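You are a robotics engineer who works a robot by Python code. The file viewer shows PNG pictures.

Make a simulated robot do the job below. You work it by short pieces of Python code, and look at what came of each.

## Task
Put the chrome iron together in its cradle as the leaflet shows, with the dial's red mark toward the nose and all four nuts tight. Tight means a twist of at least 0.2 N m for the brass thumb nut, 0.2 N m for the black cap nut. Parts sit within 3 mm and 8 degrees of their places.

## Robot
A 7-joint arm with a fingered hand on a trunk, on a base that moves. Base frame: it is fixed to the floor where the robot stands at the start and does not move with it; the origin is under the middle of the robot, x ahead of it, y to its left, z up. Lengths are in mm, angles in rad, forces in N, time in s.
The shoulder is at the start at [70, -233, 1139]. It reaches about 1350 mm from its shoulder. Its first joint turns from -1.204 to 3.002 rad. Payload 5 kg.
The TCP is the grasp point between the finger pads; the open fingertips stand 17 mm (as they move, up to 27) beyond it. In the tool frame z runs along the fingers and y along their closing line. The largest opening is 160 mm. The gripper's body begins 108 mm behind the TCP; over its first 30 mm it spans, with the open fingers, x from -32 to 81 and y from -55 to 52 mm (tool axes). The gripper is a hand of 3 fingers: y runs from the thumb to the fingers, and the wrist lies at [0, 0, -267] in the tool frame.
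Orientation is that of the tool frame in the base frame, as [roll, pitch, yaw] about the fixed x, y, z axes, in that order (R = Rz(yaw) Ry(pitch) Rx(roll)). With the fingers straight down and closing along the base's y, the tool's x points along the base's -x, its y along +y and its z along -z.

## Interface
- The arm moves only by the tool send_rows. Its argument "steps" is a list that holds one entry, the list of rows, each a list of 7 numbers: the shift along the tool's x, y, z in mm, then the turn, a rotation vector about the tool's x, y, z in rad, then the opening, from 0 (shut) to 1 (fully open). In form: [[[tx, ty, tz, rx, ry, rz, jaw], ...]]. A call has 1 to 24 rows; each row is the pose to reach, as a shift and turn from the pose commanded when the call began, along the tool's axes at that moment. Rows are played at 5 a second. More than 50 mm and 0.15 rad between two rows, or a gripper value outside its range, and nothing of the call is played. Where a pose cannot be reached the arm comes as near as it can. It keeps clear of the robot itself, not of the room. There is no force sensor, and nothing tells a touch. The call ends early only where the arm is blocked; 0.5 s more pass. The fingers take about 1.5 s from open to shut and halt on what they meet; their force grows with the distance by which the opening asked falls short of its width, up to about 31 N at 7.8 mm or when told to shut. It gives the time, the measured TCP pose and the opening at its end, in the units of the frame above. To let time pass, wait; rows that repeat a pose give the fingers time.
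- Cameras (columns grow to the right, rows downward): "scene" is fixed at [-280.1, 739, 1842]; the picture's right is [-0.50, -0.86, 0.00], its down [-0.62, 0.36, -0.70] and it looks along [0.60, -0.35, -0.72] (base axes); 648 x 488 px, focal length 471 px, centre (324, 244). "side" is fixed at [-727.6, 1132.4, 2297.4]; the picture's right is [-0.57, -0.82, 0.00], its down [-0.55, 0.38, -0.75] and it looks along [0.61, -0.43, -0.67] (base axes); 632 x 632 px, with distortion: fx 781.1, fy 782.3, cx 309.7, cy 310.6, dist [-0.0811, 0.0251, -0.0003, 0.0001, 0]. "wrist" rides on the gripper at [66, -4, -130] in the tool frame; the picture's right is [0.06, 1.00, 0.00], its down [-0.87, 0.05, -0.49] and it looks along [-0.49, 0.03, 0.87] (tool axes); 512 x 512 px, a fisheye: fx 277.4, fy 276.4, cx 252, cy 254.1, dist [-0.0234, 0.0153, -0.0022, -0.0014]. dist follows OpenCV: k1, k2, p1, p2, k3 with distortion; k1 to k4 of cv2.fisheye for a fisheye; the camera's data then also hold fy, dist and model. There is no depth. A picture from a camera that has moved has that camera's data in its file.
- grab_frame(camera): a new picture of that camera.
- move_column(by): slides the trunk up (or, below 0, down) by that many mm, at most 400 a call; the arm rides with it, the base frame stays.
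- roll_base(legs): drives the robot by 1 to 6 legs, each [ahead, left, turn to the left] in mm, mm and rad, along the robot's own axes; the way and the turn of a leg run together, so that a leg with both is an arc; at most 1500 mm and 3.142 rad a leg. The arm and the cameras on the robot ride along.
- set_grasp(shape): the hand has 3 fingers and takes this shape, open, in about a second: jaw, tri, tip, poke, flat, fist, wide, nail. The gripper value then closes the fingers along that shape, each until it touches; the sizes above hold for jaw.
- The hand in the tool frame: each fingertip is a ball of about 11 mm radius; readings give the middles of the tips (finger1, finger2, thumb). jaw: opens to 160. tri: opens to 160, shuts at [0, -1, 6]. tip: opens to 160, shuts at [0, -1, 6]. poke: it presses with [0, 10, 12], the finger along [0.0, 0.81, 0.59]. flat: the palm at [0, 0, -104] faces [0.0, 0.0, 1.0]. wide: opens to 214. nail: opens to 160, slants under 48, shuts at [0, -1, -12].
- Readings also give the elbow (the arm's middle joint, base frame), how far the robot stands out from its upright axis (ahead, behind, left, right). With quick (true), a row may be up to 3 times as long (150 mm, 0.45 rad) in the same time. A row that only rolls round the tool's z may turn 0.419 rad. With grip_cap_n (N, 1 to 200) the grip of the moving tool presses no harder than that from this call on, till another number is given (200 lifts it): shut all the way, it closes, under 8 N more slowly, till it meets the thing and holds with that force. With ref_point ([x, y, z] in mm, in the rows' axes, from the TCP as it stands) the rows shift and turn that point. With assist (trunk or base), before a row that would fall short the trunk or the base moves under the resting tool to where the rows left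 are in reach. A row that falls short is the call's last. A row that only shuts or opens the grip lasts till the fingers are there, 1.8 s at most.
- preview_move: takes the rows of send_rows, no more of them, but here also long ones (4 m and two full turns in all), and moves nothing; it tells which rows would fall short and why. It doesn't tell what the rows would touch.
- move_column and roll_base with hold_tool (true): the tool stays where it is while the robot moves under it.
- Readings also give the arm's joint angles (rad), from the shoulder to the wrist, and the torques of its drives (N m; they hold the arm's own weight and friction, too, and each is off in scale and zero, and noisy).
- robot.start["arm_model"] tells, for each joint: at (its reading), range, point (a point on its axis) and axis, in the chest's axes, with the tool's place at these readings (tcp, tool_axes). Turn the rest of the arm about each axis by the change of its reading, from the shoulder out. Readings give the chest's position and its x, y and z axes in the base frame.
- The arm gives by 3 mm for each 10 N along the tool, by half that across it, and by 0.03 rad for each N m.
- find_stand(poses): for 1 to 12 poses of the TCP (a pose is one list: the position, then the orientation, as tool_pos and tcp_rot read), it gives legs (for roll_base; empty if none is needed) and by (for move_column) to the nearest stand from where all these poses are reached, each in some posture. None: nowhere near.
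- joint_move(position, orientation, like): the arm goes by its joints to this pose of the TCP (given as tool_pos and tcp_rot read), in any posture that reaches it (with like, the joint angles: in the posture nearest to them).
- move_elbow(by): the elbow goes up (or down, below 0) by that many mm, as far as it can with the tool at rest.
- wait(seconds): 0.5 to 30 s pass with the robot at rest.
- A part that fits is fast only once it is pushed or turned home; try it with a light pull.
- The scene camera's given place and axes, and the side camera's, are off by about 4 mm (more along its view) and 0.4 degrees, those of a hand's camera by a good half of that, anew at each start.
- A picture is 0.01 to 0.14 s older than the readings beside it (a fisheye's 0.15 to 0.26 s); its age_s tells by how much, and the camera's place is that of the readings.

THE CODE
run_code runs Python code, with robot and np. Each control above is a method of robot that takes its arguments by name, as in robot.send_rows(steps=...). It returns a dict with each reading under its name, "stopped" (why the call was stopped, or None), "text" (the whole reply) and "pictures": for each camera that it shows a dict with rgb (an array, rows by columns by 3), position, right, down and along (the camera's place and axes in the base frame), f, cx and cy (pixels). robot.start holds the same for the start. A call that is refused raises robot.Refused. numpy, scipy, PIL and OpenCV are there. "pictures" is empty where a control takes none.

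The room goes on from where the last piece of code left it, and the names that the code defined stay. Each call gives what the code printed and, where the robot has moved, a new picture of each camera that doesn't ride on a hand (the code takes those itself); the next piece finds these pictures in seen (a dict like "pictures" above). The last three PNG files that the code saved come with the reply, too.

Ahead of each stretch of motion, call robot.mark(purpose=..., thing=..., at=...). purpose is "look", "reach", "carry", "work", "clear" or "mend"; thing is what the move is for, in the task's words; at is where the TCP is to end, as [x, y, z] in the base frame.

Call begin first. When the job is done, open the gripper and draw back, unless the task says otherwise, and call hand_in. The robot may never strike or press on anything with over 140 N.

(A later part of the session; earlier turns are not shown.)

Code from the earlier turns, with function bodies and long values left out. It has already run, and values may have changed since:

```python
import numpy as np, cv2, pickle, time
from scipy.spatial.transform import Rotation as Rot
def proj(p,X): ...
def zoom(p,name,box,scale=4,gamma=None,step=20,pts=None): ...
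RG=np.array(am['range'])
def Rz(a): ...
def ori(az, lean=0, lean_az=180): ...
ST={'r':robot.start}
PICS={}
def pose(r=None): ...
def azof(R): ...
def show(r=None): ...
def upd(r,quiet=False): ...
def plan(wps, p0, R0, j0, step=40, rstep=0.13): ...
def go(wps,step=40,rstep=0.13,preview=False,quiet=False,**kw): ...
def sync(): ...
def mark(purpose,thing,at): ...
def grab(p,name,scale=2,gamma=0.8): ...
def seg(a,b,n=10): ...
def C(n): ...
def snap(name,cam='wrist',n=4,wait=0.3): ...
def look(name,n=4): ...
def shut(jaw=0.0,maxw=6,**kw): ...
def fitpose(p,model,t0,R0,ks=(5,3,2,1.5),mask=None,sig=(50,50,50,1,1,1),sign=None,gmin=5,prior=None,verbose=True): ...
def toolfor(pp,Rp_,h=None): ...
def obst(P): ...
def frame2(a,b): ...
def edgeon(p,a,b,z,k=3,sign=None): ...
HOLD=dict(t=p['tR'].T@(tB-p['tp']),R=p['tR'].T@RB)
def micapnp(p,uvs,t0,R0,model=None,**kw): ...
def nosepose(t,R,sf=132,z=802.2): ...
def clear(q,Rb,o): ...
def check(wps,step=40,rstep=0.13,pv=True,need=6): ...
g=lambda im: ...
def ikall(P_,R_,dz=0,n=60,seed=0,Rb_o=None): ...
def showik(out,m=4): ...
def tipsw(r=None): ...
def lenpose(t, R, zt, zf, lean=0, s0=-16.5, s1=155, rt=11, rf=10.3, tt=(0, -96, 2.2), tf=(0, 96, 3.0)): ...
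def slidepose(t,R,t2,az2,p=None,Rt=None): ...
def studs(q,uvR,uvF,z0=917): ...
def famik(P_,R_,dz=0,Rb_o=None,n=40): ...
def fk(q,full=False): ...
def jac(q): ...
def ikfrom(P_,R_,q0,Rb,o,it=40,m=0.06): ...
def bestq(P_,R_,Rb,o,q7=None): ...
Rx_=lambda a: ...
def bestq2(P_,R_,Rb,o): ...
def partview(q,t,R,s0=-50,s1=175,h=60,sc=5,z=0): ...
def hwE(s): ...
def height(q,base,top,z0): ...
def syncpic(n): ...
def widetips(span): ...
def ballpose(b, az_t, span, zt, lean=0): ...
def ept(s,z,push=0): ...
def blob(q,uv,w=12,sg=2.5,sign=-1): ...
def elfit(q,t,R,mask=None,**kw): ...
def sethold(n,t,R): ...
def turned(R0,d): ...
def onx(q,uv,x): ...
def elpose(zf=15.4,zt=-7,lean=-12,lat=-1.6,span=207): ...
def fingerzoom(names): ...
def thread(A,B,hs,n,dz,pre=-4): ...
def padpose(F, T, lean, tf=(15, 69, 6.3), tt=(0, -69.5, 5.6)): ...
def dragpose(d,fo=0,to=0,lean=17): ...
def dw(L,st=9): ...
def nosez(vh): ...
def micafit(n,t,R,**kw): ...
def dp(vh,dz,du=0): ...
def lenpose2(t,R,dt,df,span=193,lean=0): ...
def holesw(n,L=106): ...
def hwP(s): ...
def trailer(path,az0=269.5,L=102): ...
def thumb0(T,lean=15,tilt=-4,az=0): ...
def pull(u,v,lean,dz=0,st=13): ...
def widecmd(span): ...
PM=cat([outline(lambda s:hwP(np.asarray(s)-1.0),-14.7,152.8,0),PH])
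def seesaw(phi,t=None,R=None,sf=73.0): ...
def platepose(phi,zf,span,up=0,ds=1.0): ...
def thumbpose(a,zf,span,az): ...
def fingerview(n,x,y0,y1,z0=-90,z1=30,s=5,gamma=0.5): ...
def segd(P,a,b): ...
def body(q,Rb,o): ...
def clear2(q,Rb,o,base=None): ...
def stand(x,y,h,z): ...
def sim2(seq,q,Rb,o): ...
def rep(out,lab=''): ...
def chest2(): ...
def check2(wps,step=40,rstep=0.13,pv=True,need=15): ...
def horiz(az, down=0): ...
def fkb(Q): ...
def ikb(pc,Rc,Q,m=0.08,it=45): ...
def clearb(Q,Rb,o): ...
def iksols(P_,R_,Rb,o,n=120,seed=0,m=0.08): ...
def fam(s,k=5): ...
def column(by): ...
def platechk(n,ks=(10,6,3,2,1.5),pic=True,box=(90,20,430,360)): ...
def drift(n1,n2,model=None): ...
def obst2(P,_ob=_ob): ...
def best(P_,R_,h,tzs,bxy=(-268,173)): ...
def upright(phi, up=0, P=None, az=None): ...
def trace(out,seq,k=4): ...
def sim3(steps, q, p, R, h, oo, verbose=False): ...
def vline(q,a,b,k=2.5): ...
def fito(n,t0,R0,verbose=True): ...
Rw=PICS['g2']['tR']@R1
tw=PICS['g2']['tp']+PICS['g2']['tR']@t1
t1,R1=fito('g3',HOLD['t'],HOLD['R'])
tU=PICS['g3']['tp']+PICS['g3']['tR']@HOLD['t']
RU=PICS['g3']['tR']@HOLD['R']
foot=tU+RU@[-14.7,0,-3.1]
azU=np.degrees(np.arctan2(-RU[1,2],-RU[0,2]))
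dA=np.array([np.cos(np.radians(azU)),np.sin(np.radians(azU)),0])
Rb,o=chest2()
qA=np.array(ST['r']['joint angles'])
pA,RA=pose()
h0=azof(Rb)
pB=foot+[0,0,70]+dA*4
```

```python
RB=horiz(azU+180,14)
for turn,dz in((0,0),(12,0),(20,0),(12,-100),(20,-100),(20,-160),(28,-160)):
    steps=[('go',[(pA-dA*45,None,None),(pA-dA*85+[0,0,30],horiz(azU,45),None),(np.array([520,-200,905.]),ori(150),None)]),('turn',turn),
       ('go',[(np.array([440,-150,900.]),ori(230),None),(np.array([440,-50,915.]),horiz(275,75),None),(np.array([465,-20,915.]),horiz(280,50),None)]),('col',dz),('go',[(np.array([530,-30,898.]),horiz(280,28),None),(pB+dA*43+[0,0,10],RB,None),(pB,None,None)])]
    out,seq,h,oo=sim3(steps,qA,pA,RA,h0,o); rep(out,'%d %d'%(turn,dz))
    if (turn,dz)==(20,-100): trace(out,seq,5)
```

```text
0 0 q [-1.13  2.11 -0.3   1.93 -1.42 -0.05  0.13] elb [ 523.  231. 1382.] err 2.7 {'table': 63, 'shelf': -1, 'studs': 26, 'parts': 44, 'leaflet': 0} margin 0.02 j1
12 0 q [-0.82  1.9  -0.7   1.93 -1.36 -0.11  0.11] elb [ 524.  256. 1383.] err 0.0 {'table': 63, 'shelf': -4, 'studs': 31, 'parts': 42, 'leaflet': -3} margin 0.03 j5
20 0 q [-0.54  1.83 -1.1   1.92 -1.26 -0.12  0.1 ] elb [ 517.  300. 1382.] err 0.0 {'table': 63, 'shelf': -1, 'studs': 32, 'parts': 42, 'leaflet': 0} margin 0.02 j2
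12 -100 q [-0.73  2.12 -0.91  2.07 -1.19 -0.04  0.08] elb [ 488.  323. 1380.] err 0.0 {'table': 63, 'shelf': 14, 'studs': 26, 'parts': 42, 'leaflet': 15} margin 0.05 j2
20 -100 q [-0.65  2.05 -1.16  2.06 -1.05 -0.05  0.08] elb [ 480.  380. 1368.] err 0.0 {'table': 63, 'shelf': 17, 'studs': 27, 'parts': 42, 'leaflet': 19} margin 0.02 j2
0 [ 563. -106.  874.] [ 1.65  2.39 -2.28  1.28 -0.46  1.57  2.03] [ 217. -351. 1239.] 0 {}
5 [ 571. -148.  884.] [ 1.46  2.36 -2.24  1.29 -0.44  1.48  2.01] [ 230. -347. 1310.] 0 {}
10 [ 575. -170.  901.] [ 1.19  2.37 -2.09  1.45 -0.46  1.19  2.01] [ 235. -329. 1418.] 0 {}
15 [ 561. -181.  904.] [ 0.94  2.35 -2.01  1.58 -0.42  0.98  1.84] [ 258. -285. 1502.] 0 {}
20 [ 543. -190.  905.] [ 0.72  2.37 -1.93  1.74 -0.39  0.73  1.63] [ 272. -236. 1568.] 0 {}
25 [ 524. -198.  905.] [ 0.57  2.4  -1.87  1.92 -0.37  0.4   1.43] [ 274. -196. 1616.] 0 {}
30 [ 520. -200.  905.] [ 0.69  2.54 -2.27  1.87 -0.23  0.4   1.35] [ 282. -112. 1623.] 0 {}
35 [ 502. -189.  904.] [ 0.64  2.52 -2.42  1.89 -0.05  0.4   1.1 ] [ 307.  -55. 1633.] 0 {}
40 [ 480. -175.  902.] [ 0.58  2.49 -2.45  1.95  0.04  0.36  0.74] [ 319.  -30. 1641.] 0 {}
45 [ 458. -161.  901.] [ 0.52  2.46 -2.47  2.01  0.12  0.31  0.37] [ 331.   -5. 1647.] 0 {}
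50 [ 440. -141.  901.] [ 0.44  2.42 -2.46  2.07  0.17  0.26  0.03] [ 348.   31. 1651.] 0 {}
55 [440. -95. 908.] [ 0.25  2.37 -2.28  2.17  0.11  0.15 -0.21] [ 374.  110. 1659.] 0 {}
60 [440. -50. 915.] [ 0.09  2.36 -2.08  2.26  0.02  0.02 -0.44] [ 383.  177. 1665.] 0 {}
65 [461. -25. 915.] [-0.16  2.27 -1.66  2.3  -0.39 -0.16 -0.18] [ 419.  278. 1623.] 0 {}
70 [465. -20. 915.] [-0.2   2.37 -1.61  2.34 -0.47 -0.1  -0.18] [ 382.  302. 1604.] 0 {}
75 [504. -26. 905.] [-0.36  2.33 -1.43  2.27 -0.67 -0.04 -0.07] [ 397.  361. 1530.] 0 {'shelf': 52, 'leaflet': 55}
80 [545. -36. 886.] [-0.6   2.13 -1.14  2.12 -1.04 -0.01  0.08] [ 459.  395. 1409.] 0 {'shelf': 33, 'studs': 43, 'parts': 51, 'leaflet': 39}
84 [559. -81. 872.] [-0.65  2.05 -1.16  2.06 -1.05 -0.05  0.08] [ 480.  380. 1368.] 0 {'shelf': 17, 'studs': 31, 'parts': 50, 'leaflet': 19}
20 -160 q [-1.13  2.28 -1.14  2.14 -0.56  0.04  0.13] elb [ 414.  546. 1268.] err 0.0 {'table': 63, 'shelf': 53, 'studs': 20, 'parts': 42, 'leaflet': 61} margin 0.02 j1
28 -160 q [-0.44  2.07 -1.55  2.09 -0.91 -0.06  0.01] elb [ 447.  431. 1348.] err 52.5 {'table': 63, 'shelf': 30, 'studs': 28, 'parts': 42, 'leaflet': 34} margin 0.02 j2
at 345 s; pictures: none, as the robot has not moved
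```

```python
def handpts(span):
    h=span/2; o=[]
    for x,sg in((15,1),(-15,1),(0,-1)):
        a=np.array([x,sg*h,6.]); b=np.array([x,sg*(np.interp(h,[20,52,61,83],[42,65,72,84]) if sg>0 else np.interp(h,[24,47,65,88],[35,56,66,82])),-16.]); c=np.array([x,sg*np.interp(h,[20,52,83],[62,72,77]),-54.]); d=np.array([x,sg*35,-110.])
        o+=[seg(a,b,3),seg(b,c,4),seg(c,d,4)]
    o.append(np.array([[x,y,z] for x in(-20,20,68) for y in(-40,0,40) for z in(-120,-150)],float))
    return np.vstack(o)
ss=np.arange(-14,152,4.); PLpts=np.vstack([np.c_[ss,f*hwP(ss),0*ss-3] for f in(-1,-.5,0,.5,1)]+[[[s_,0,-16] for s_ in(57,84,120,135)]])@RU.T+tU
from scipy.spatial import cKDTree
KT=cKDTree(PLpts)
def handclear(seq,span): 
    H=handpts(span); return np.array([KT.query(H@s_[1].T+s_[0])[0].min()-13 for s_ in seq])
for turn,dz in((14,-110),(14,-140),(18,-140),(10,-120)):
    steps=[('go',[(pA-dA*45,None,None),(pA-dA*85+[0,0,30],horiz(azU,45),None),(np.array([515,-205,905.]),ori(150),None),(np.array([420,-160,895.]),ori(225),None)]),('turn',turn),
       ('go',[(np.array([415,-60,905.]),horiz(268,78),None),(np.array([450,-10,910.]),horiz(280,50),None)]),('col',dz),('go',[(np.array([530,-22,898.]),horiz(280,28),None),(pB+dA*43+[0,0,10],RB,None),(pB,None,None)])]
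    out,seq,h,oo=sim3(steps,qA,pA,RA,h0,o); rep(out,'%d %d'%(turn,dz))
    if (turn,dz)==(14,-140): trace(out,seq,5); print(handclear(seq,130).round())
```

```text
14 -110 q [-0.62  2.1  -1.02  2.08 -1.2  -0.06  0.07] elb [ 486.  317. 1381.] err 0.0 {'table': 63, 'shelf': 14, 'studs': 27, 'parts': 42, 'leaflet': 15} margin 0.06 j2
14 -140 q [-0.5   2.13 -1.09  2.11 -1.25 -0.07  0.03] elb [ 477.  297. 1383.] err 0.0 {'table': 63, 'shelf': 17, 'studs': 28, 'parts': 42, 'leaflet': 19} margin 0.02 j2
0 [ 563. -106.  874.] [ 1.65  2.39 -2.28  1.28 -0.46  1.57  2.03] [ 217. -351. 1239.] 0 {}
5 [ 571. -148.  884.] [ 1.46  2.36 -2.24  1.29 -0.44  1.48  2.01] [ 230. -347. 1310.] 0 {}
10 [ 575. -170.  901.] [ 1.19  2.37 -2.09  1.45 -0.46  1.19  2.01] [ 235. -329. 1418.] 0 {}
15 [ 560. -183.  904.] [ 0.94  2.36 -2.01  1.58 -0.42  0.98  1.83] [ 257. -285. 1502.] 0 {}
20 [ 540. -193.  905.] [ 0.72  2.37 -1.94  1.75 -0.39  0.73  1.62] [ 270. -237. 1569.] 0 {}
25 [ 519. -203.  905.] [ 0.57  2.41 -1.88  1.93 -0.36  0.4   1.42] [ 271. -197. 1617.] 0 {}
30 [ 493. -194.  903.] [ 0.5   2.42 -1.89  2.02 -0.3   0.29  1.1 ] [ 274. -176. 1636.] 0 {}
35 [ 465. -181.  900.] [ 0.45  2.42 -1.9   2.09 -0.23  0.25  0.74] [ 278. -159. 1649.] 0 {}
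40 [ 437. -168.  897.] [ 0.4   2.42 -1.91  2.15 -0.17  0.2   0.37] [ 283. -143. 1658.] 0 {}
45 [ 420. -160.  895.] [ 0.43  2.45 -2.08  2.17 -0.09  0.19  0.12] [ 291. -106. 1662.] 0 {}
50 [ 419. -140.  897.] [ 0.46  2.48 -2.26  2.15 -0.04  0.19 -0.01] [ 310.  -42. 1663.] 0 {}
55 [416. -90. 902.] [ 0.31  2.43 -2.09  2.24 -0.11  0.08 -0.25] [ 341.   24. 1673.] 0 {}
60 [425. -46. 906.] [ 0.13  2.37 -1.81  2.33 -0.29 -0.07 -0.3 ] [ 376.  106. 1668.] 0 {}
65 [450. -10. 910.] [-0.13  2.24 -1.37  2.35 -0.73 -0.18 -0.05] [ 434.  206. 1611.] 0 {}
70 [450. -10. 910.] [-0.08  2.49 -1.41  2.41 -0.71 -0.04 -0.18] [ 339.  209. 1606.] 0 {}
75 [514. -20. 900.] [-0.23  2.36 -1.21  2.27 -1.04  0.   -0.07] [ 399.  258. 1515.] 0 {'shelf': 52}
80 [551. -38. 882.] [-0.5   2.16 -1.    2.13 -1.31 -0.01  0.05] [ 469.  308. 1395.] 0 {'shelf': 29, 'studs': 29, 'parts': 42, 'leaflet': 30}
83 [559. -81. 872.] [-0.5   2.13 -1.09  2.11 -1.25 -0.07  0.03] [ 477.  297. 1383.] 0 {'shelf': 17, 'studs': 33, 'parts': 50, 'leaflet': 19}
[ 12.  22.  35.  39.  43.  46.  50.  53.  57.  60.  64.  68.  63.  59.  56.  52.  50.  47.  46.  43.  42.  40.  38.  35.  33.  31.  29.  24.  22.  24.  20.
  19.  22.  28.  34.  42.  51.  60.  70.  80.  90. 100. 110. 111. 111. 111. 111. 111. 111.  98.  85.  72.  59.  48.  38.  31.  28.  31.  38.  40.  44.  49.
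  55.  62.  65.  70.  70.  70.  70.  70.  70.  70.  60.  53.  50.  51.  50.  46.  42.  38.  33.  22.  12.   7.]
18 -140 q [-0.17  2.06 -1.35  2.09 -1.35 -0.13 -0.  ] elb [ 480.  252. 1384.] err 0.0 {'table': 63, 'shelf': 13, 'studs': 33, 'parts': 42, 'leaflet': 15} margin 0.02 j5
10 -120 q [-0.71  2.17 -0.89  2.1  -1.21 -0.03  0.07] elb [ 482.  312. 1382.] err 0.0 {'table': 63, 'shelf': 17, 'studs': 25, 'parts': 42, 'leaflet': 19} margin 0.05 j2
at 345 s; pictures: none, as the robot has not moved
```

```python
mark('mend','pressure plate',pB)
w=[(pA-dA*45,None,widecmd(132),16),(pA-dA*90+[0,0,28],horiz(azU,45),None),(np.array([512,-222,905.]),ori(150),None),(np.array([415,-170,895.]),ori(225),None)]
print(handclear(plan(w,pA,RA,0,10,.05),130).min())
if check2(w,35,0.13):
    go(w,35,0.13,grip_cap_n=200)
    Rb,o=chest2(); print(clear2(np.array(ST['r']['joint angles']),Rb,o)[0])
```

```text
11.754204633063754
sim q [ 0.36  2.43 -1.94  2.19 -0.12  0.17  0.13] elb [ 286. -132. 1663.] err 0.0 {'table': 63} margin 0.13 j2
29 rows: every row is in reach
t 351.5 p [ 414.6  -169.39  894.1 ] az 225.53 z [0.001, 0.0, -1.0] open 107.6 stop None
   q [0.326, 2.417, -1.948, 2.189, -0.07, 0.166, 0.126] elb [ 290. -112. 1668.] chest z 1297.0 tq [-12.16, 38.58, 1.05, -5.65, -0.1, 0.0, 0.11]
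   meas-cmd [-0.4   0.61 -0.9 ] [ 0.02 -0.06  0.53]
{'table': np.float64(190.0105828023468), 'leg': np.float64(209.45404348568601), 'bucket': np.float64(790.8156159919412), 'brush': np.float64(914.0202515930362), 'rack': np.float64(520.2088914855907), 'wall': np.float64(300.18616657854625), 'shelf': np.float64(150.62634741411517), 'studs': np.float64(309.0696554459665), 'parts': np.float64(184.74261091868124), 'leaflet': np.float64(179.96705948240609), 'floor': np.float64(989.0105828023468), 'self': np.float64(285.82565570068033)}
at 352 s; pictures: scene, side
```

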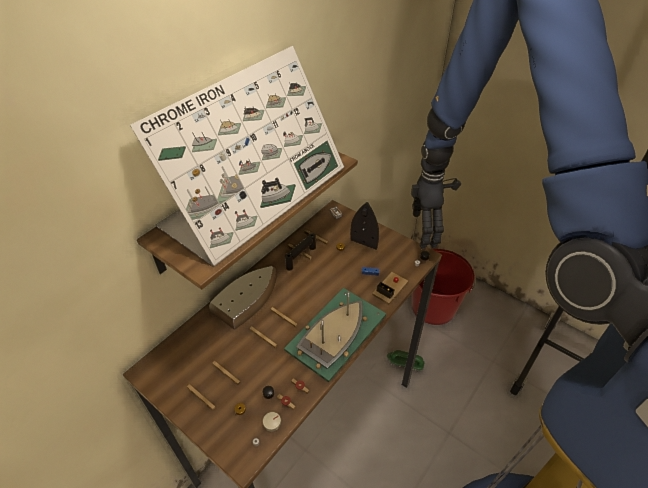

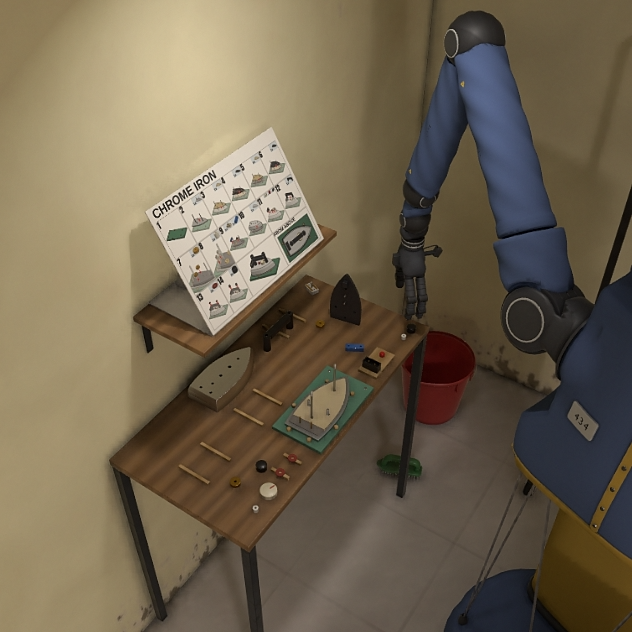

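```python
r=upd(robot.roll_base(legs=[[0,0,float(np.radians(14))]],hold_tool=True)); sync(); print(r['text'][:200])
Rb,o=chest2(); qn=np.array(ST['r']['joint angles']); h0=azof(Rb); p0,R0=pose(); print(h0,o)
for dz in(-100,-130):
    steps=[('go',[(np.array([415,-60,905.]),horiz(268,78),None),(np.array([450,-10,910.]),horiz(280,50),None)]),('col',dz),('go',[(np.array([530,-22,898.]),horiz(280,28),None),(pB+dA*43+[0,0,10],RB,None),(pB,None,None)])]
    out,seq,h,oo=sim3(steps,qn,p0,R0,h0,o); rep(out,'%d'%(dz)); print(handclear(seq,132).round())
```

```text
t 353.9 p [ 414.97 -169.54  894.6 ] az 225.53 z [-0.005, 0.002, -1.0] open 107.6 stop None
   q [0.49, 2.477, -2.363, 2.1, 0.059, 0.239, 0.082] elb [ 303.  -46. 1660.] chest z 1297.1 tq [-23.64, 33.16, -1.41, -5.61, -0.01, -0.08, 0.16]
clock: 353.9
tool_pos: [448.2, -8.0, 894.6]
tcp_rot: [3.137, -0.002, -1.977]
opening: 107.6
shape: wide
fingertips: [[15.2, 64.3, 7.0], [-15.7, 65.0, 5.7], [0.3, -67.2, 5.1]]
joint angles: [0.49, 2.47
83.47824061365333 [-264.87  174.52 1293.39]
-100 q [-0.69  2.09 -0.99  2.07 -1.17 -0.06  0.08] elb [ 488.  330. 1379.] err 0.0 {'table': 69, 'shelf': 13, 'studs': 27, 'parts': 42, 'leaflet': 15} margin 0.10 j2
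[107.  93.  79.  65.  52.  41.  32.  28.  30.  37.  39.  43.  49.  55.  61.  65.  69.  69.  69.  69.  69.  69.  69.  60.  53.  50.  52.  50.  46.  42.  38.
  34.  22.  13.   8.]
-130 q [-0.68  2.15 -1.03  2.1  -1.12 -0.04  0.06] elb [ 473.  351. 1375.] err 0.0 {'table': 69, 'shelf': 21, 'studs': 25, 'parts': 42, 'leaflet': 22} margin 0.03 j2
[107.  93.  79.  65.  52.  41.  32.  28.  30.  37.  39.  43.  49.  55.  61.  65.  69.  69.  69.  69.  69.  69.  69.  60.  53.  50.  52.  50.  46.  42.  38.
  34.  22.  13.   8.]
at 354 s; pictures: scene, side
```

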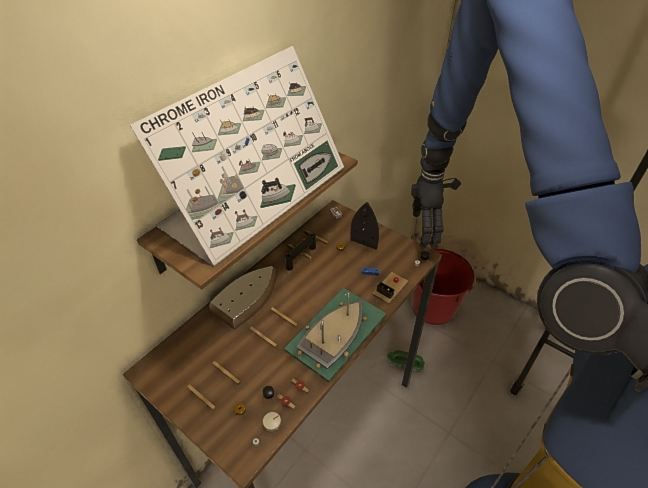

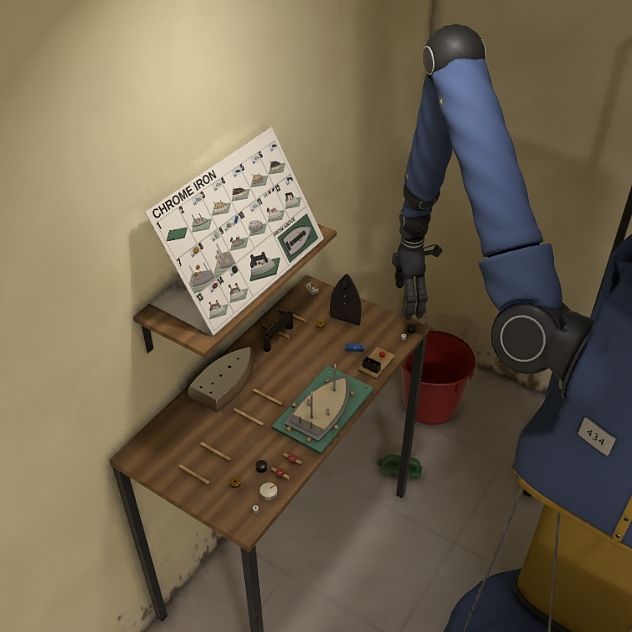

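```python
w=[(np.array([410,-60,905.]),horiz(268,78),None),(np.array([455,-8,908.]),horiz(280,48),None)]
if check2(w,35,0.13):
    go(w,35,0.13)
    r=upd(robot.move_column(by=-115.,hold_tool=True)); sync()
    Rb,o=chest2(); qn=np.array(ST['r']['joint angles']); h0=azof(Rb); p0,R0=pose()
    steps=[('go',[(np.array([530,-22,898.]),horiz(280,28),None),(pB+dA*43+[0,0,10],RB,None),(pB,None,None)])]
    out,seq,h,oo=sim3(steps,qn,p0,R0,h0,o); rep(out); trace(out,seq,2)
    look('g5'); grab(C('g5'),'a.png',1.6,0.7)
```

```text
sim q [-0.22  2.23 -1.32  2.33 -0.72 -0.18 -0.02] elb [ 440.  238. 1601.] err 0.0 {'shelf': 85, 'leaflet': 86} margin 0.11 j2
11 rows: every row is in reach
t 357.3 p [456.2   -8.77 908.4 ] az 279.96 z [0.118, -0.659, -0.742] open 107.6 stop None
   q [-0.248, 2.241, -1.319, 2.334, -0.691, -0.185, -0.021] elb [ 434.  251. 1605.] chest z 1296.4 tq [6.08, 40.9, -2.51, -0.31, -2.59, -0.06, 0.24]
   meas-cmd [ 1.2  -0.77  0.4 ] [-0.04 -0.12  0.06]
t 359.7 p [454.07  -9.01 908.9 ] az 279.96 z [0.118, -0.659, -0.742] open 107.6 stop None
   q [-0.178, 2.494, -1.395, 2.398, -0.656, -0.042, -0.154] elb [ 337.  257. 1600.] chest z 1181.5 tq [4.95, 35.82, -2.06, -4.15, -2.55, -0.3, 0.12]
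 q [-0.7   2.13 -1.01  2.08 -1.13 -0.05  0.07] elb [ 479.  348. 1376.] err 0.0 {'table': 69, 'shelf': 18, 'studs': 26, 'parts': 42, 'leaflet': 19} margin 0.12 j2
0 [469. -12. 907.] [-0.24  2.45 -1.34  2.37 -0.71 -0.04 -0.12] [ 362.  277. 1577.] 0 {}
2 [500. -17. 902.] [-0.36  2.38 -1.24  2.29 -0.83 -0.02 -0.05] [ 394.  312. 1535.] 0 {'shelf': 59}
4 [530. -22. 898.] [-0.48  2.31 -1.13  2.21 -0.95  0.01 -0.01] [ 423.  340. 1487.] 0 {'shelf': 43, 'leaflet': 46}
6 [540. -30. 890.] [-0.59  2.24 -1.04  2.16 -1.06  0.    0.05] [ 447.  356. 1440.] 0 {'shelf': 39, 'studs': 50, 'leaflet': 40}
8 [551. -38. 882.] [-0.7   2.17 -0.94  2.11 -1.18  0.01  0.09] [ 468.  364. 1391.] 0 {'shelf': 30, 'studs': 28, 'parts': 42, 'leaflet': 31}
10 [556. -67. 875.] [-0.7   2.14 -0.99  2.09 -1.14 -0.03  0.07] [ 475.  354. 1381.] 0 {'shelf': 22, 'studs': 27, 'parts': 51, 'leaflet': 23}
11 [559. -81. 872.] [-0.7   2.13 -1.01  2.08 -1.13 -0.05  0.07] [ 479.  348. 1376.] 0 {'shelf': 18, 'studs': 31, 'parts': 50, 'leaflet': 19}
at 360 s; pictures: scene, side, a.png
```

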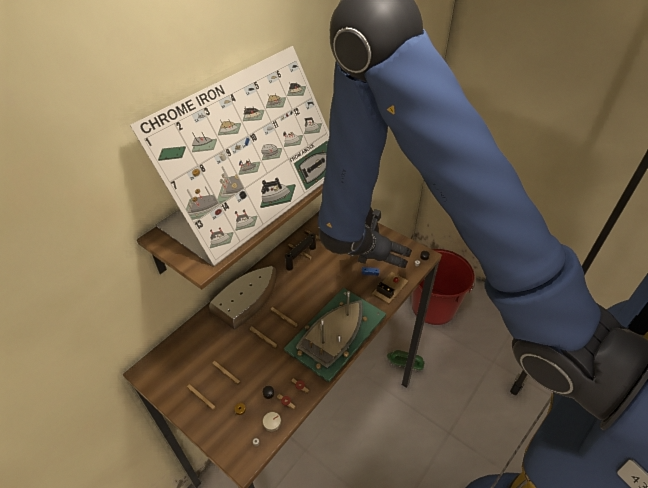

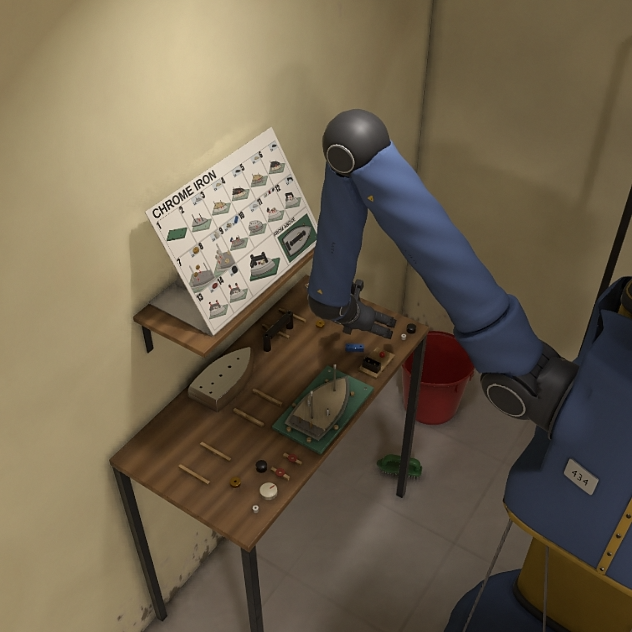

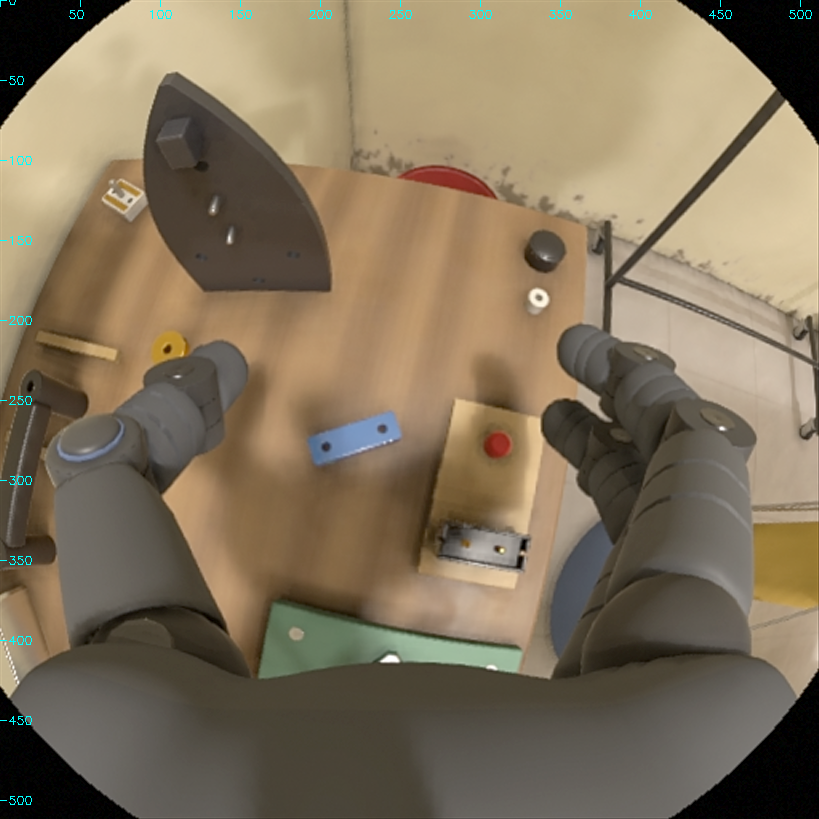

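```python
def elbowsim(q,Rb,o,by):
    q=np.array(q,float); p0_,R0_,ps,ax=fk(q,True); z0=(Rb@ps[3])[2]
    for i in range(400):
        p,R,J=jac(q); n=np.linalg.svd(J)[2][-1]; za=(Rb@fk(q,True)[2][3])[2]; zb=(Rb@fk(q+n*.01,True)[2][3])[2]
        if (za-z0)/by>=1: break
        q2=q+n*.01*np.sign((zb-za)*by)
        p,R,J=jac(q2); q2=q2+np.linalg.pinv(J)@np.r_[(p0_-p)/1000,cv2.Rodrigues(R0_@R.T)[0].ravel()]
        if (q2<RG[:,0]+.03).any() or (q2>RG[:,1]-.03).any(): break
        q=q2
    return q
pm,Rm=np.array([535,-24,896.]),horiz(280,26)
o1=sim2(plan([(pm,Rm,None)],p0,R0,0,20,.08),qn,Rb,o)
for by in(-20,-40,-60):
    q1=elbowsim(o1[-1][0],Rb,o,by); out=sim2(plan([(pB+dA*43+[0,0,10],RB,None),(pB,None,None)],pm,Rm,0,20,.08),q1,Rb,o); rep(out,str(by)+str(q1))
```

```text
-20[-0.72  2.37 -1.1   2.2  -0.77  0.05  0.04] q [-0.93  2.22 -0.97  2.09 -0.91  0.01  0.11] elb [ 460.  429. 1350.] err 0.0 {'table': 69, 'shelf': 29, 'studs': 22, 'parts': 42, 'leaflet': 32} margin 0.22 j1
-40[-0.83  2.41 -1.1   2.21 -0.64  0.06  0.07] q [-1.06  2.28 -0.96  2.1  -0.79  0.03  0.14] elb [ 446.  473. 1327.] err 0.0 {'table': 69, 'shelf': 36, 'studs': 21, 'parts': 42, 'leaflet': 41} margin 0.09 j1
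-60[-0.92  2.45 -1.11  2.21 -0.54  0.07  0.09] q [-1.13  2.31 -0.96  2.1  -0.72  0.05  0.16] elb [ 438.  496. 1312.] err 0.0 {'table': 69, 'shelf': 41, 'studs': 20, 'parts': 42, 'leaflet': 47} margin 0.02 j1
at 360 s; pictures: none, as the robot has not moved
```

```python
syncpic('g5')
go([(pm,Rm,None)],30,0.12)
r=upd(robot.move_elbow(by=-25.))
w=[(pB+dA*43+[0,0,10],RB,None)]
if check2(w,25,0.1):
    go(w,25,0.1); look('g6'); q=C('g6')
    # pins-side frame: z = normal toward the pins
    RV=np.c_[[0,0,1.],np.cross(dA,[0,0,1.]),dA]; tV=foot+dA*3.1+[0,0,13]
    t,R=fitpose(q,PM,tV,RV,ks=(10,6,3,2,1.5)); print(tV,R[:,0],R[:,2],np.degrees(np.arctan2(R[1,2],R[0,2])))
    zoom(q,'a.png',(90,20,430,360),3,0.6,pts=proj(q,PM[0]@R.T+t))
```

```text
t 361.4 p [534.39 -23.43 895.2 ] az 279.84 z [0.154, -0.885, -0.438] open 107.6 stop None
   q [-0.492, 2.292, -1.117, 2.199, -0.983, 0.007, 0.012] elb [ 425.  340. 1478.] chest z 1181.7 tq [12.36, 38.93, -4.46, -2.12, -3.29, -0.08, 0.18]
   meas-cmd [-0.61  0.57 -0.8 ] [ 0.   -0.01 -0.13]
t 362.6 p [534.03 -22.97 895.  ] az 279.90 z [0.158, -0.887, -0.435] open 107.6 stop None
   q [-0.744, 2.377, -1.1, 2.208, -0.737, 0.042, 0.058] elb [ 402.  439. 1453.] chest z 1181.3 tq [17.55, 30.22, -8.06, -1.28, -3.18, 0.0, 0.15]
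sim q [-0.95  2.29 -0.93  2.13 -0.92  0.06  0.14] elb [ 441.  465. 1362.] err 0.0 {'table': 79, 'shelf': 44, 'studs': 24, 'parts': 42, 'leaflet': 46} margin 0.20 j1
3 rows: every row is in reach
t 363.7 p [551.54 -36.74 880.5 ] az 281.39 z [0.172, -0.955, -0.24] open 107.6 stop None
   q [-0.85, 2.248, -0.929, 2.119, -1.021, 0.051, 0.115] elb [ 448.  427. 1380.] chest z 1179.7 tq [17.35, 28.79, -8.28, -0.61, -3.61, 0.15, 0.15]
   meas-cmd [ 0.94  1.62 -1.27] [-0.14  0.25 -0.48]
   fit n 212/218 med 0.22 px [557.88 -81.67 816.4 ] rpy [  3.54 -89.23 -83.49]
[558.81 -81.49 814.77] [ 0.   -0.01  1.  ] [-0.17  0.98  0.01] 100.05912854485828
at 364 s; pictures: scene, side, a.png
```

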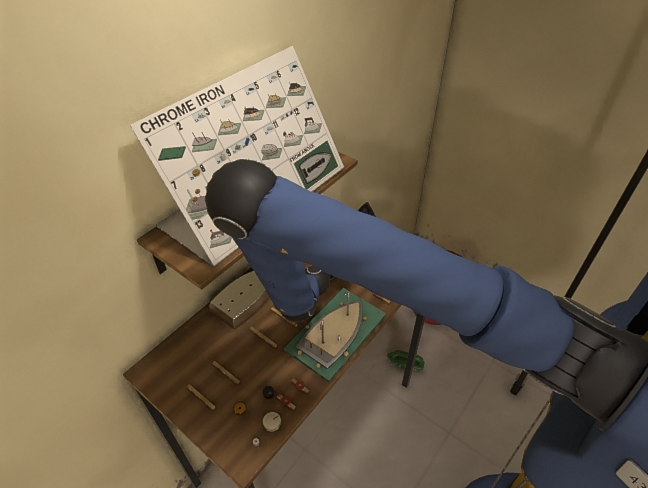

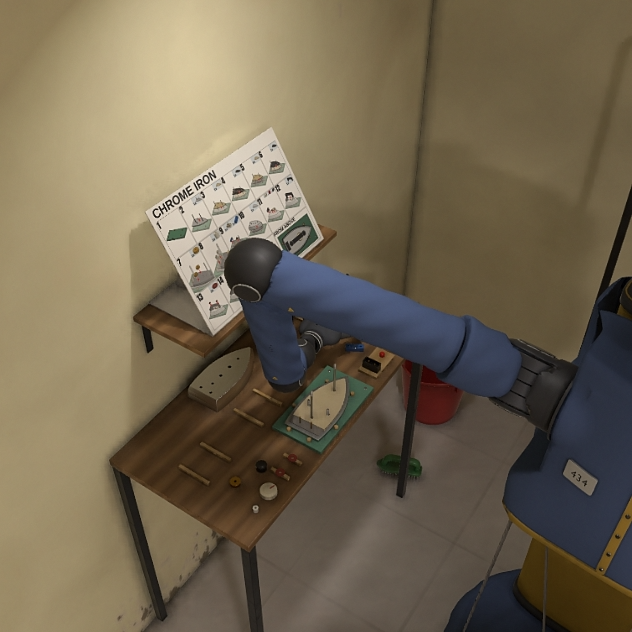

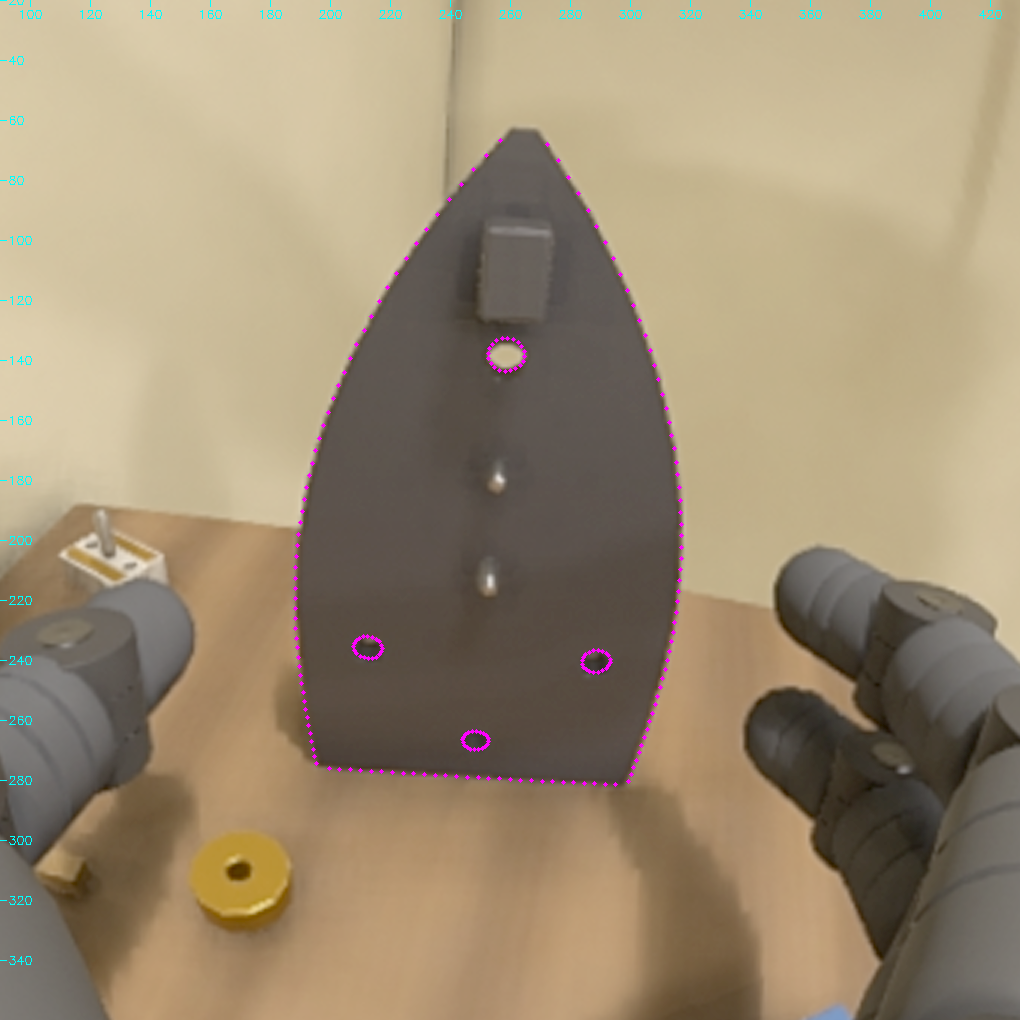

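```python
syncpic('g6'); tV,RV=t.copy(),R.copy(); azV=np.degrees(np.arctan2(R[1,2],R[0,2])); dA=np.array([np.cos(np.radians(azV)),np.sin(np.radians(azV)),0])
RB=horiz(azV+180,10.5); c=tV+RV@[52,0,-3.2]; pB=c-RB@[0,0,5.0]
w=[(pB+dA*12+[0,0,2],RB,widecmd(128),16),(pB,None,None,6)]
if check2(w,16,0.1):
    go(w,16,0.1); look('g7'); q=C('g7'); t,R=fitpose(q,PM,tV,RV,ks=(6,3,2,1.5)); print((tipsw()-t)@R,ST['r']['fingertips'])
    zoom(q,'a.png',(90,20,430,360),3,0.6,pts=proj(q,PM[0]@R.T+t))
```

```text
sim q [-0.92  2.17 -0.93  2.07 -1.04  0.01  0.12] elb [ 474.  409. 1337.] err 0.0 {'table': 58, 'shelf': 23, 'studs': 15, 'parts': 34, 'leaflet': 27} margin 0.24 j1
6 rows: every row is in reach
t 365.8 p [557.67 -81.48 870.4 ] az 280.82 z [0.176, -0.967, -0.187] open 104.7 stop None
   q [-0.808, 2.133, -0.953, 2.072, -1.131, -0.017, 0.11] elb [ 476.  372. 1354.] chest z 1180.0 tq [12.3, 32.49, -7.12, -1.07, -3.72, 0.04, 0.07]
   meas-cmd [ 0.01 -0.81  1.14] [0.24 0.14 0.27]
   fit n 218/218 med 0.25 px [557.92 -82.59 816.71] rpy [  35.98  -89.82 -116.04]
[[ 67.79 -64.34  -7.63]
 [ 38.16 -62.68  -1.76]
 [ 52.28  64.88  -2.99]] [[15.2, 64.5, 5.7], [-15.0, 62.7, 5.4], [-0.3, -64.8, 4.9]]
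at 366 s; pictures: scene, side, a.png
```

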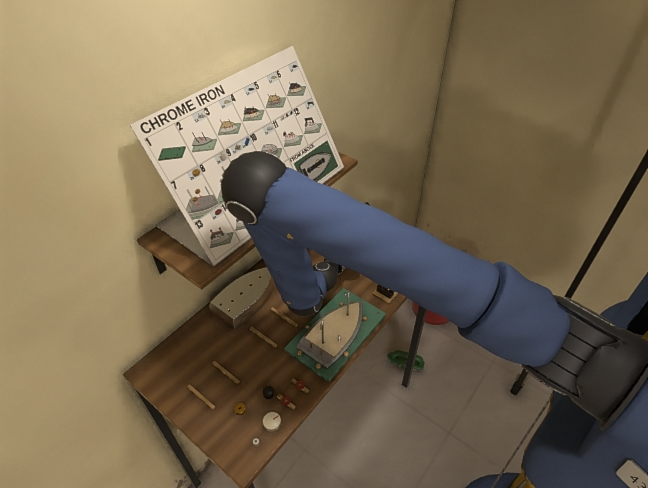

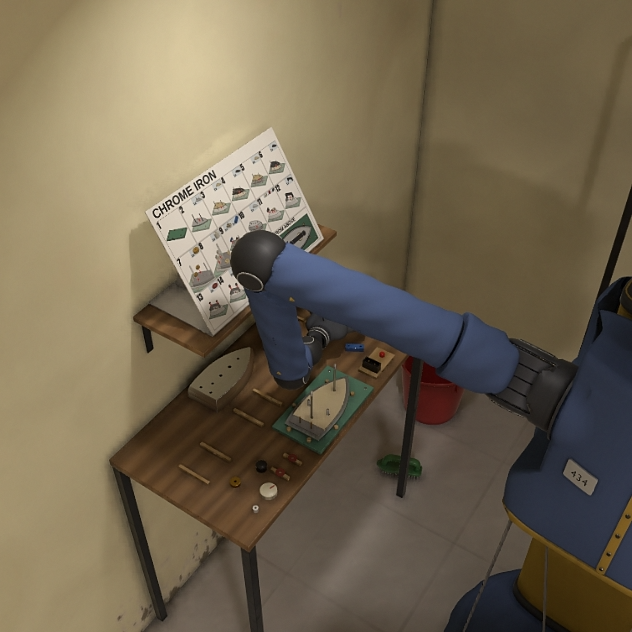

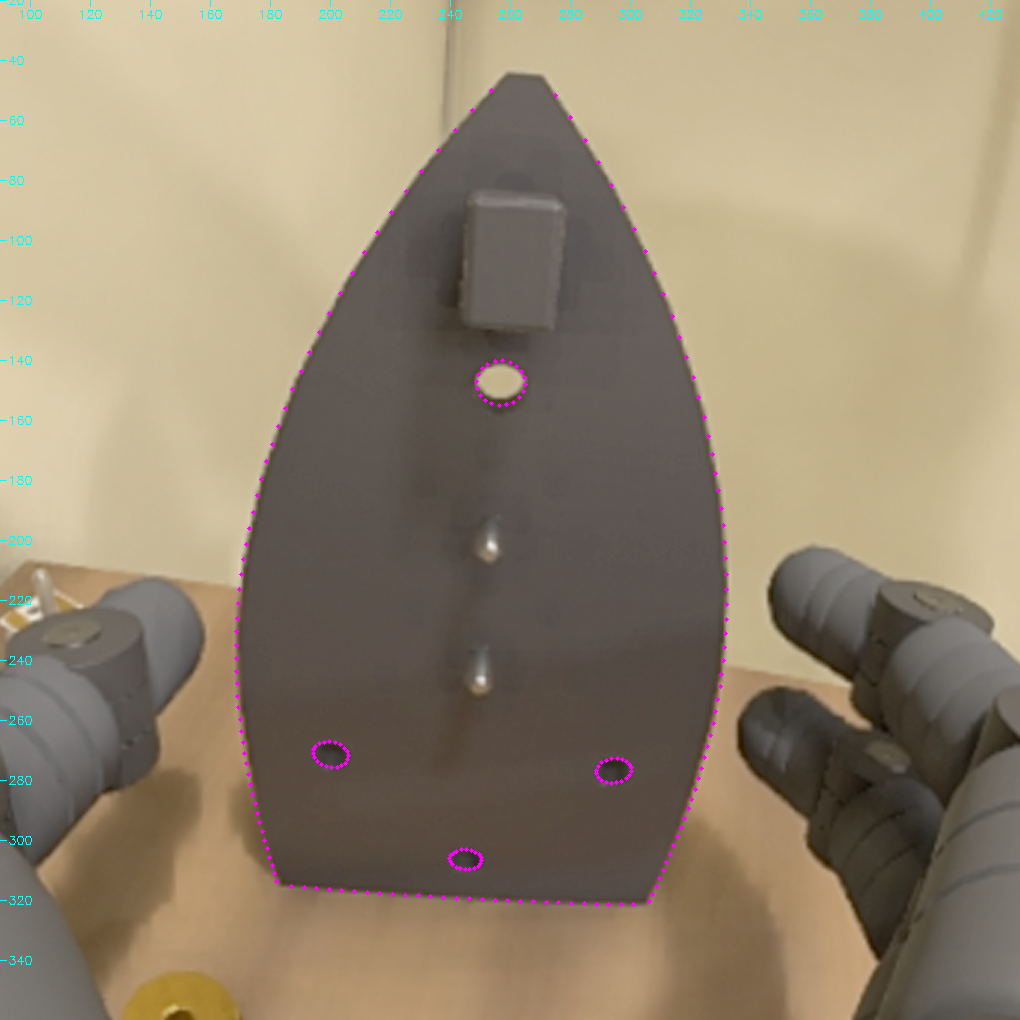

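```python
go([(None,None,widecmd(116))],quiet=True,grip_cap_n=19)
shut(widecmd(85),maxw=2,grip_cap_n=19)
look('g8'); q=C('g8'); t,R=fitpose(q,PM,t,R,ks=(8,5,3,2,1.5)); print((tipsw()-t)@R); sethold('g8',t,R)
zoom(q,'a.png',(90,20,430,360),3,0.6,pts=proj(q,PM[0]@R.T+t))
Rb,o=chest2(); qn=np.array(ST['r']['joint angles']); h0=azof(Rb); p0,R0=pose()
def platetool(rear,az,pitch=0): return toolfor(rear,Rz(az)@Rot.from_euler('y',-pitch,degrees=True).as_matrix())
for dz in(0,100):
    steps=[('go',[(p0+[0,0,8],None,None),platetool([535,-50,860],279,60)+(None,),platetool([470,10,905],275,28)+(None,)]),('col',dz),('go',[platetool([440,60,940],272,5)+(None,),platetool([428,190,945],271,0)+(None,),platetool([427,282,940],270.8,0)+(None,),platetool([427,282,842],270.8,0)+(None,)])]
    out,seq,h,oo=sim3(steps,qn,p0,R0,h0,o); rep(out,'%d'%(dz)); trace(out,seq,4)
```

```text
shut [81.9, 81.8] [[15.4, 49.7, 6.1], [-15.8, 52.8, 5.3], [0.3, -53.4, 5.2]] tq [14.22, 32.61, -7.03, -1.08, -3.22, 0.05, 0.15]
   fit n 214/218 med 0.23 px [557.79 -82.42 816.8 ] rpy [172.89 -89.6  106.88]
[[ 67.87 -49.52  -8.74]
 [ 37.42 -52.77  -1.95]
 [ 52.94  53.5   -3.93]]
hold [-52.65  -0.09  11.1 ] [179.47  11.16   0.16]
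0 q [-1.13  2.47 -1.62  2.39  1.35  0.08 -0.05] elb [ 387.  549. 1363.] err 8.4 {'table': 68, 'shelf': 14, 'studs': 10, 'parts': 43, 'leaflet': 17} margin 0.02 j2
0 [558. -81. 879.] [-0.81  2.14 -0.96  2.08 -1.13 -0.02  0.1 ] [ 481.  374. 1358.] 0 {'shelf': 18, 'studs': 23, 'parts': 43, 'leaflet': 22}
4 [547. -78. 895.] [-0.55  2.29 -1.25  2.18 -0.78 -0.04 -0.05] [ 433.  355. 1469.] 0 {'shelf': 23, 'leaflet': 27}
8 [531. -71. 910.] [-0.32  2.42 -1.51  2.22 -0.49  0.01 -0.25] [ 378.  299. 1559.] 0 {'shelf': 17, 'leaflet': 21}
12 [499. -52. 922.] [-0.13  2.54 -1.69  2.26 -0.28  0.13 -0.38] [ 319.  230. 1621.] 0 {'shelf': 34, 'leaflet': 36}
16 [474. -37. 931.] [-0.33  2.54 -1.87  2.27  0.23  0.24 -0.38] [ 327.  311. 1605.] 0 {'shelf': 56, 'leaflet': 57}
20 [474. -37. 931.] [-0.33  2.54 -1.87  2.27  0.23  0.24 -0.38] [ 327.  311. 1605.] 0 {'shelf': 56, 'leaflet': 57}
24 [458. -15. 938.] [-0.29  2.54 -2.    2.26  0.45  0.34 -0.4 ] [ 323.  287. 1613.] 0 {}
28 [440.  25. 945.] [-0.23  2.54 -2.1   2.27  0.65  0.43 -0.37] [ 318.  259. 1620.] 0 {}
32 [433.  99. 946.] [-0.42  2.54 -2.01  2.34  0.85  0.39 -0.26] [ 329.  342. 1595.] 0 {}
36 [429. 173. 944.] [-0.73  2.54 -1.91  2.38  1.14  0.33 -0.13] [ 344.  463. 1522.] 0 {}
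40 [428. 228. 921.] [-1.07  2.55 -1.81  2.4   1.43  0.24 -0.03] [ 356.  562. 1403.] 0 {}
44 [428. 228. 843.] [-1.13  2.47 -1.62  2.39  1.35  0.08 -0.05] [ 387.  549. 1363.] 0 {'studs': 10}
44 [428. 228. 843.] [-1.13  2.47 -1.62  2.39  1.35  0.08 -0.05] [ 387.  549. 1363.] 0 {'studs': 10}
100 q [-0.19  2.29 -1.55  2.34  0.36 -0.04 -0.14] elb [ 421.  230. 1616.] err 0.0 {'table': 68, 'shelf': 14, 'studs': 10, 'parts': 43, 'leaflet': 17} margin 0.02 j2
0 [558. -81. 879.] [-0.81  2.14 -0.96  2.08 -1.13 -0.02  0.1 ] [ 481.  374. 1358.] 0 {'shelf': 18, 'studs': 23, 'parts': 43, 'leaflet': 22}
4 [547. -78. 895.] [-0.55  2.29 -1.25  2.18 -0.78 -0.04 -0.05] [ 433.  355. 1469.] 0 {'shelf': 23, 'leaflet': 27}
8 [531. -71. 910.] [-0.32  2.42 -1.51  2.22 -0.49  0.01 -0.25] [ 378.  299. 1559.] 0 {'shelf': 17, 'leaflet': 21}
12 [499. -52. 922.] [-0.13  2.54 -1.69  2.26 -0.28  0.13 -0.38] [ 319.  230. 1621.] 0 {'shelf': 34, 'leaflet': 36}
16 [474. -37. 931.] [-0.33  2.54 -1.87  2.27  0.23  0.24 -0.38] [ 327.  311. 1605.] 0 {'shelf': 56, 'leaflet': 57}
20 [474. -37. 931.] [-0.32  2.4  -1.81  2.26  0.21  0.1  -0.35] [ 384.  286. 1635.] 0 {'shelf': 56, 'leaflet': 57}
24 [458. -15. 938.] [-0.19  2.39 -1.94  2.25  0.36  0.16 -0.39] [ 382.  231. 1663.] 0 {}
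28 [440.  25. 945.] [-0.07  2.41 -2.04  2.27  0.49  0.26 -0.41] [ 365.  181. 1679.] 0 {}
32 [433.  99. 946.] [-0.09  2.45 -1.91  2.33  0.47  0.22 -0.33] [ 353.  199. 1692.] 0 {}
36 [429. 173. 944.] [-0.13  2.48 -1.75  2.38  0.43  0.17 -0.22] [ 344.  224. 1701.] 0 {}
40 [428. 228. 921.] [-0.18  2.46 -1.59  2.39  0.38  0.09 -0.12] [ 357.  245. 1688.] 0 {}
44 [428. 228. 843.] [-0.19  2.29 -1.55  2.34  0.36 -0.04 -0.14] [ 421.  230. 1616.] 0 {'studs': 10}
44 [428. 228. 843.] [-0.19  2.29 -1.55  2.34  0.36 -0.04 -0.14] [ 421.  230. 1616.] 0 {'studs': 10}
at 370 s; pictures: scene, side, a.png
```

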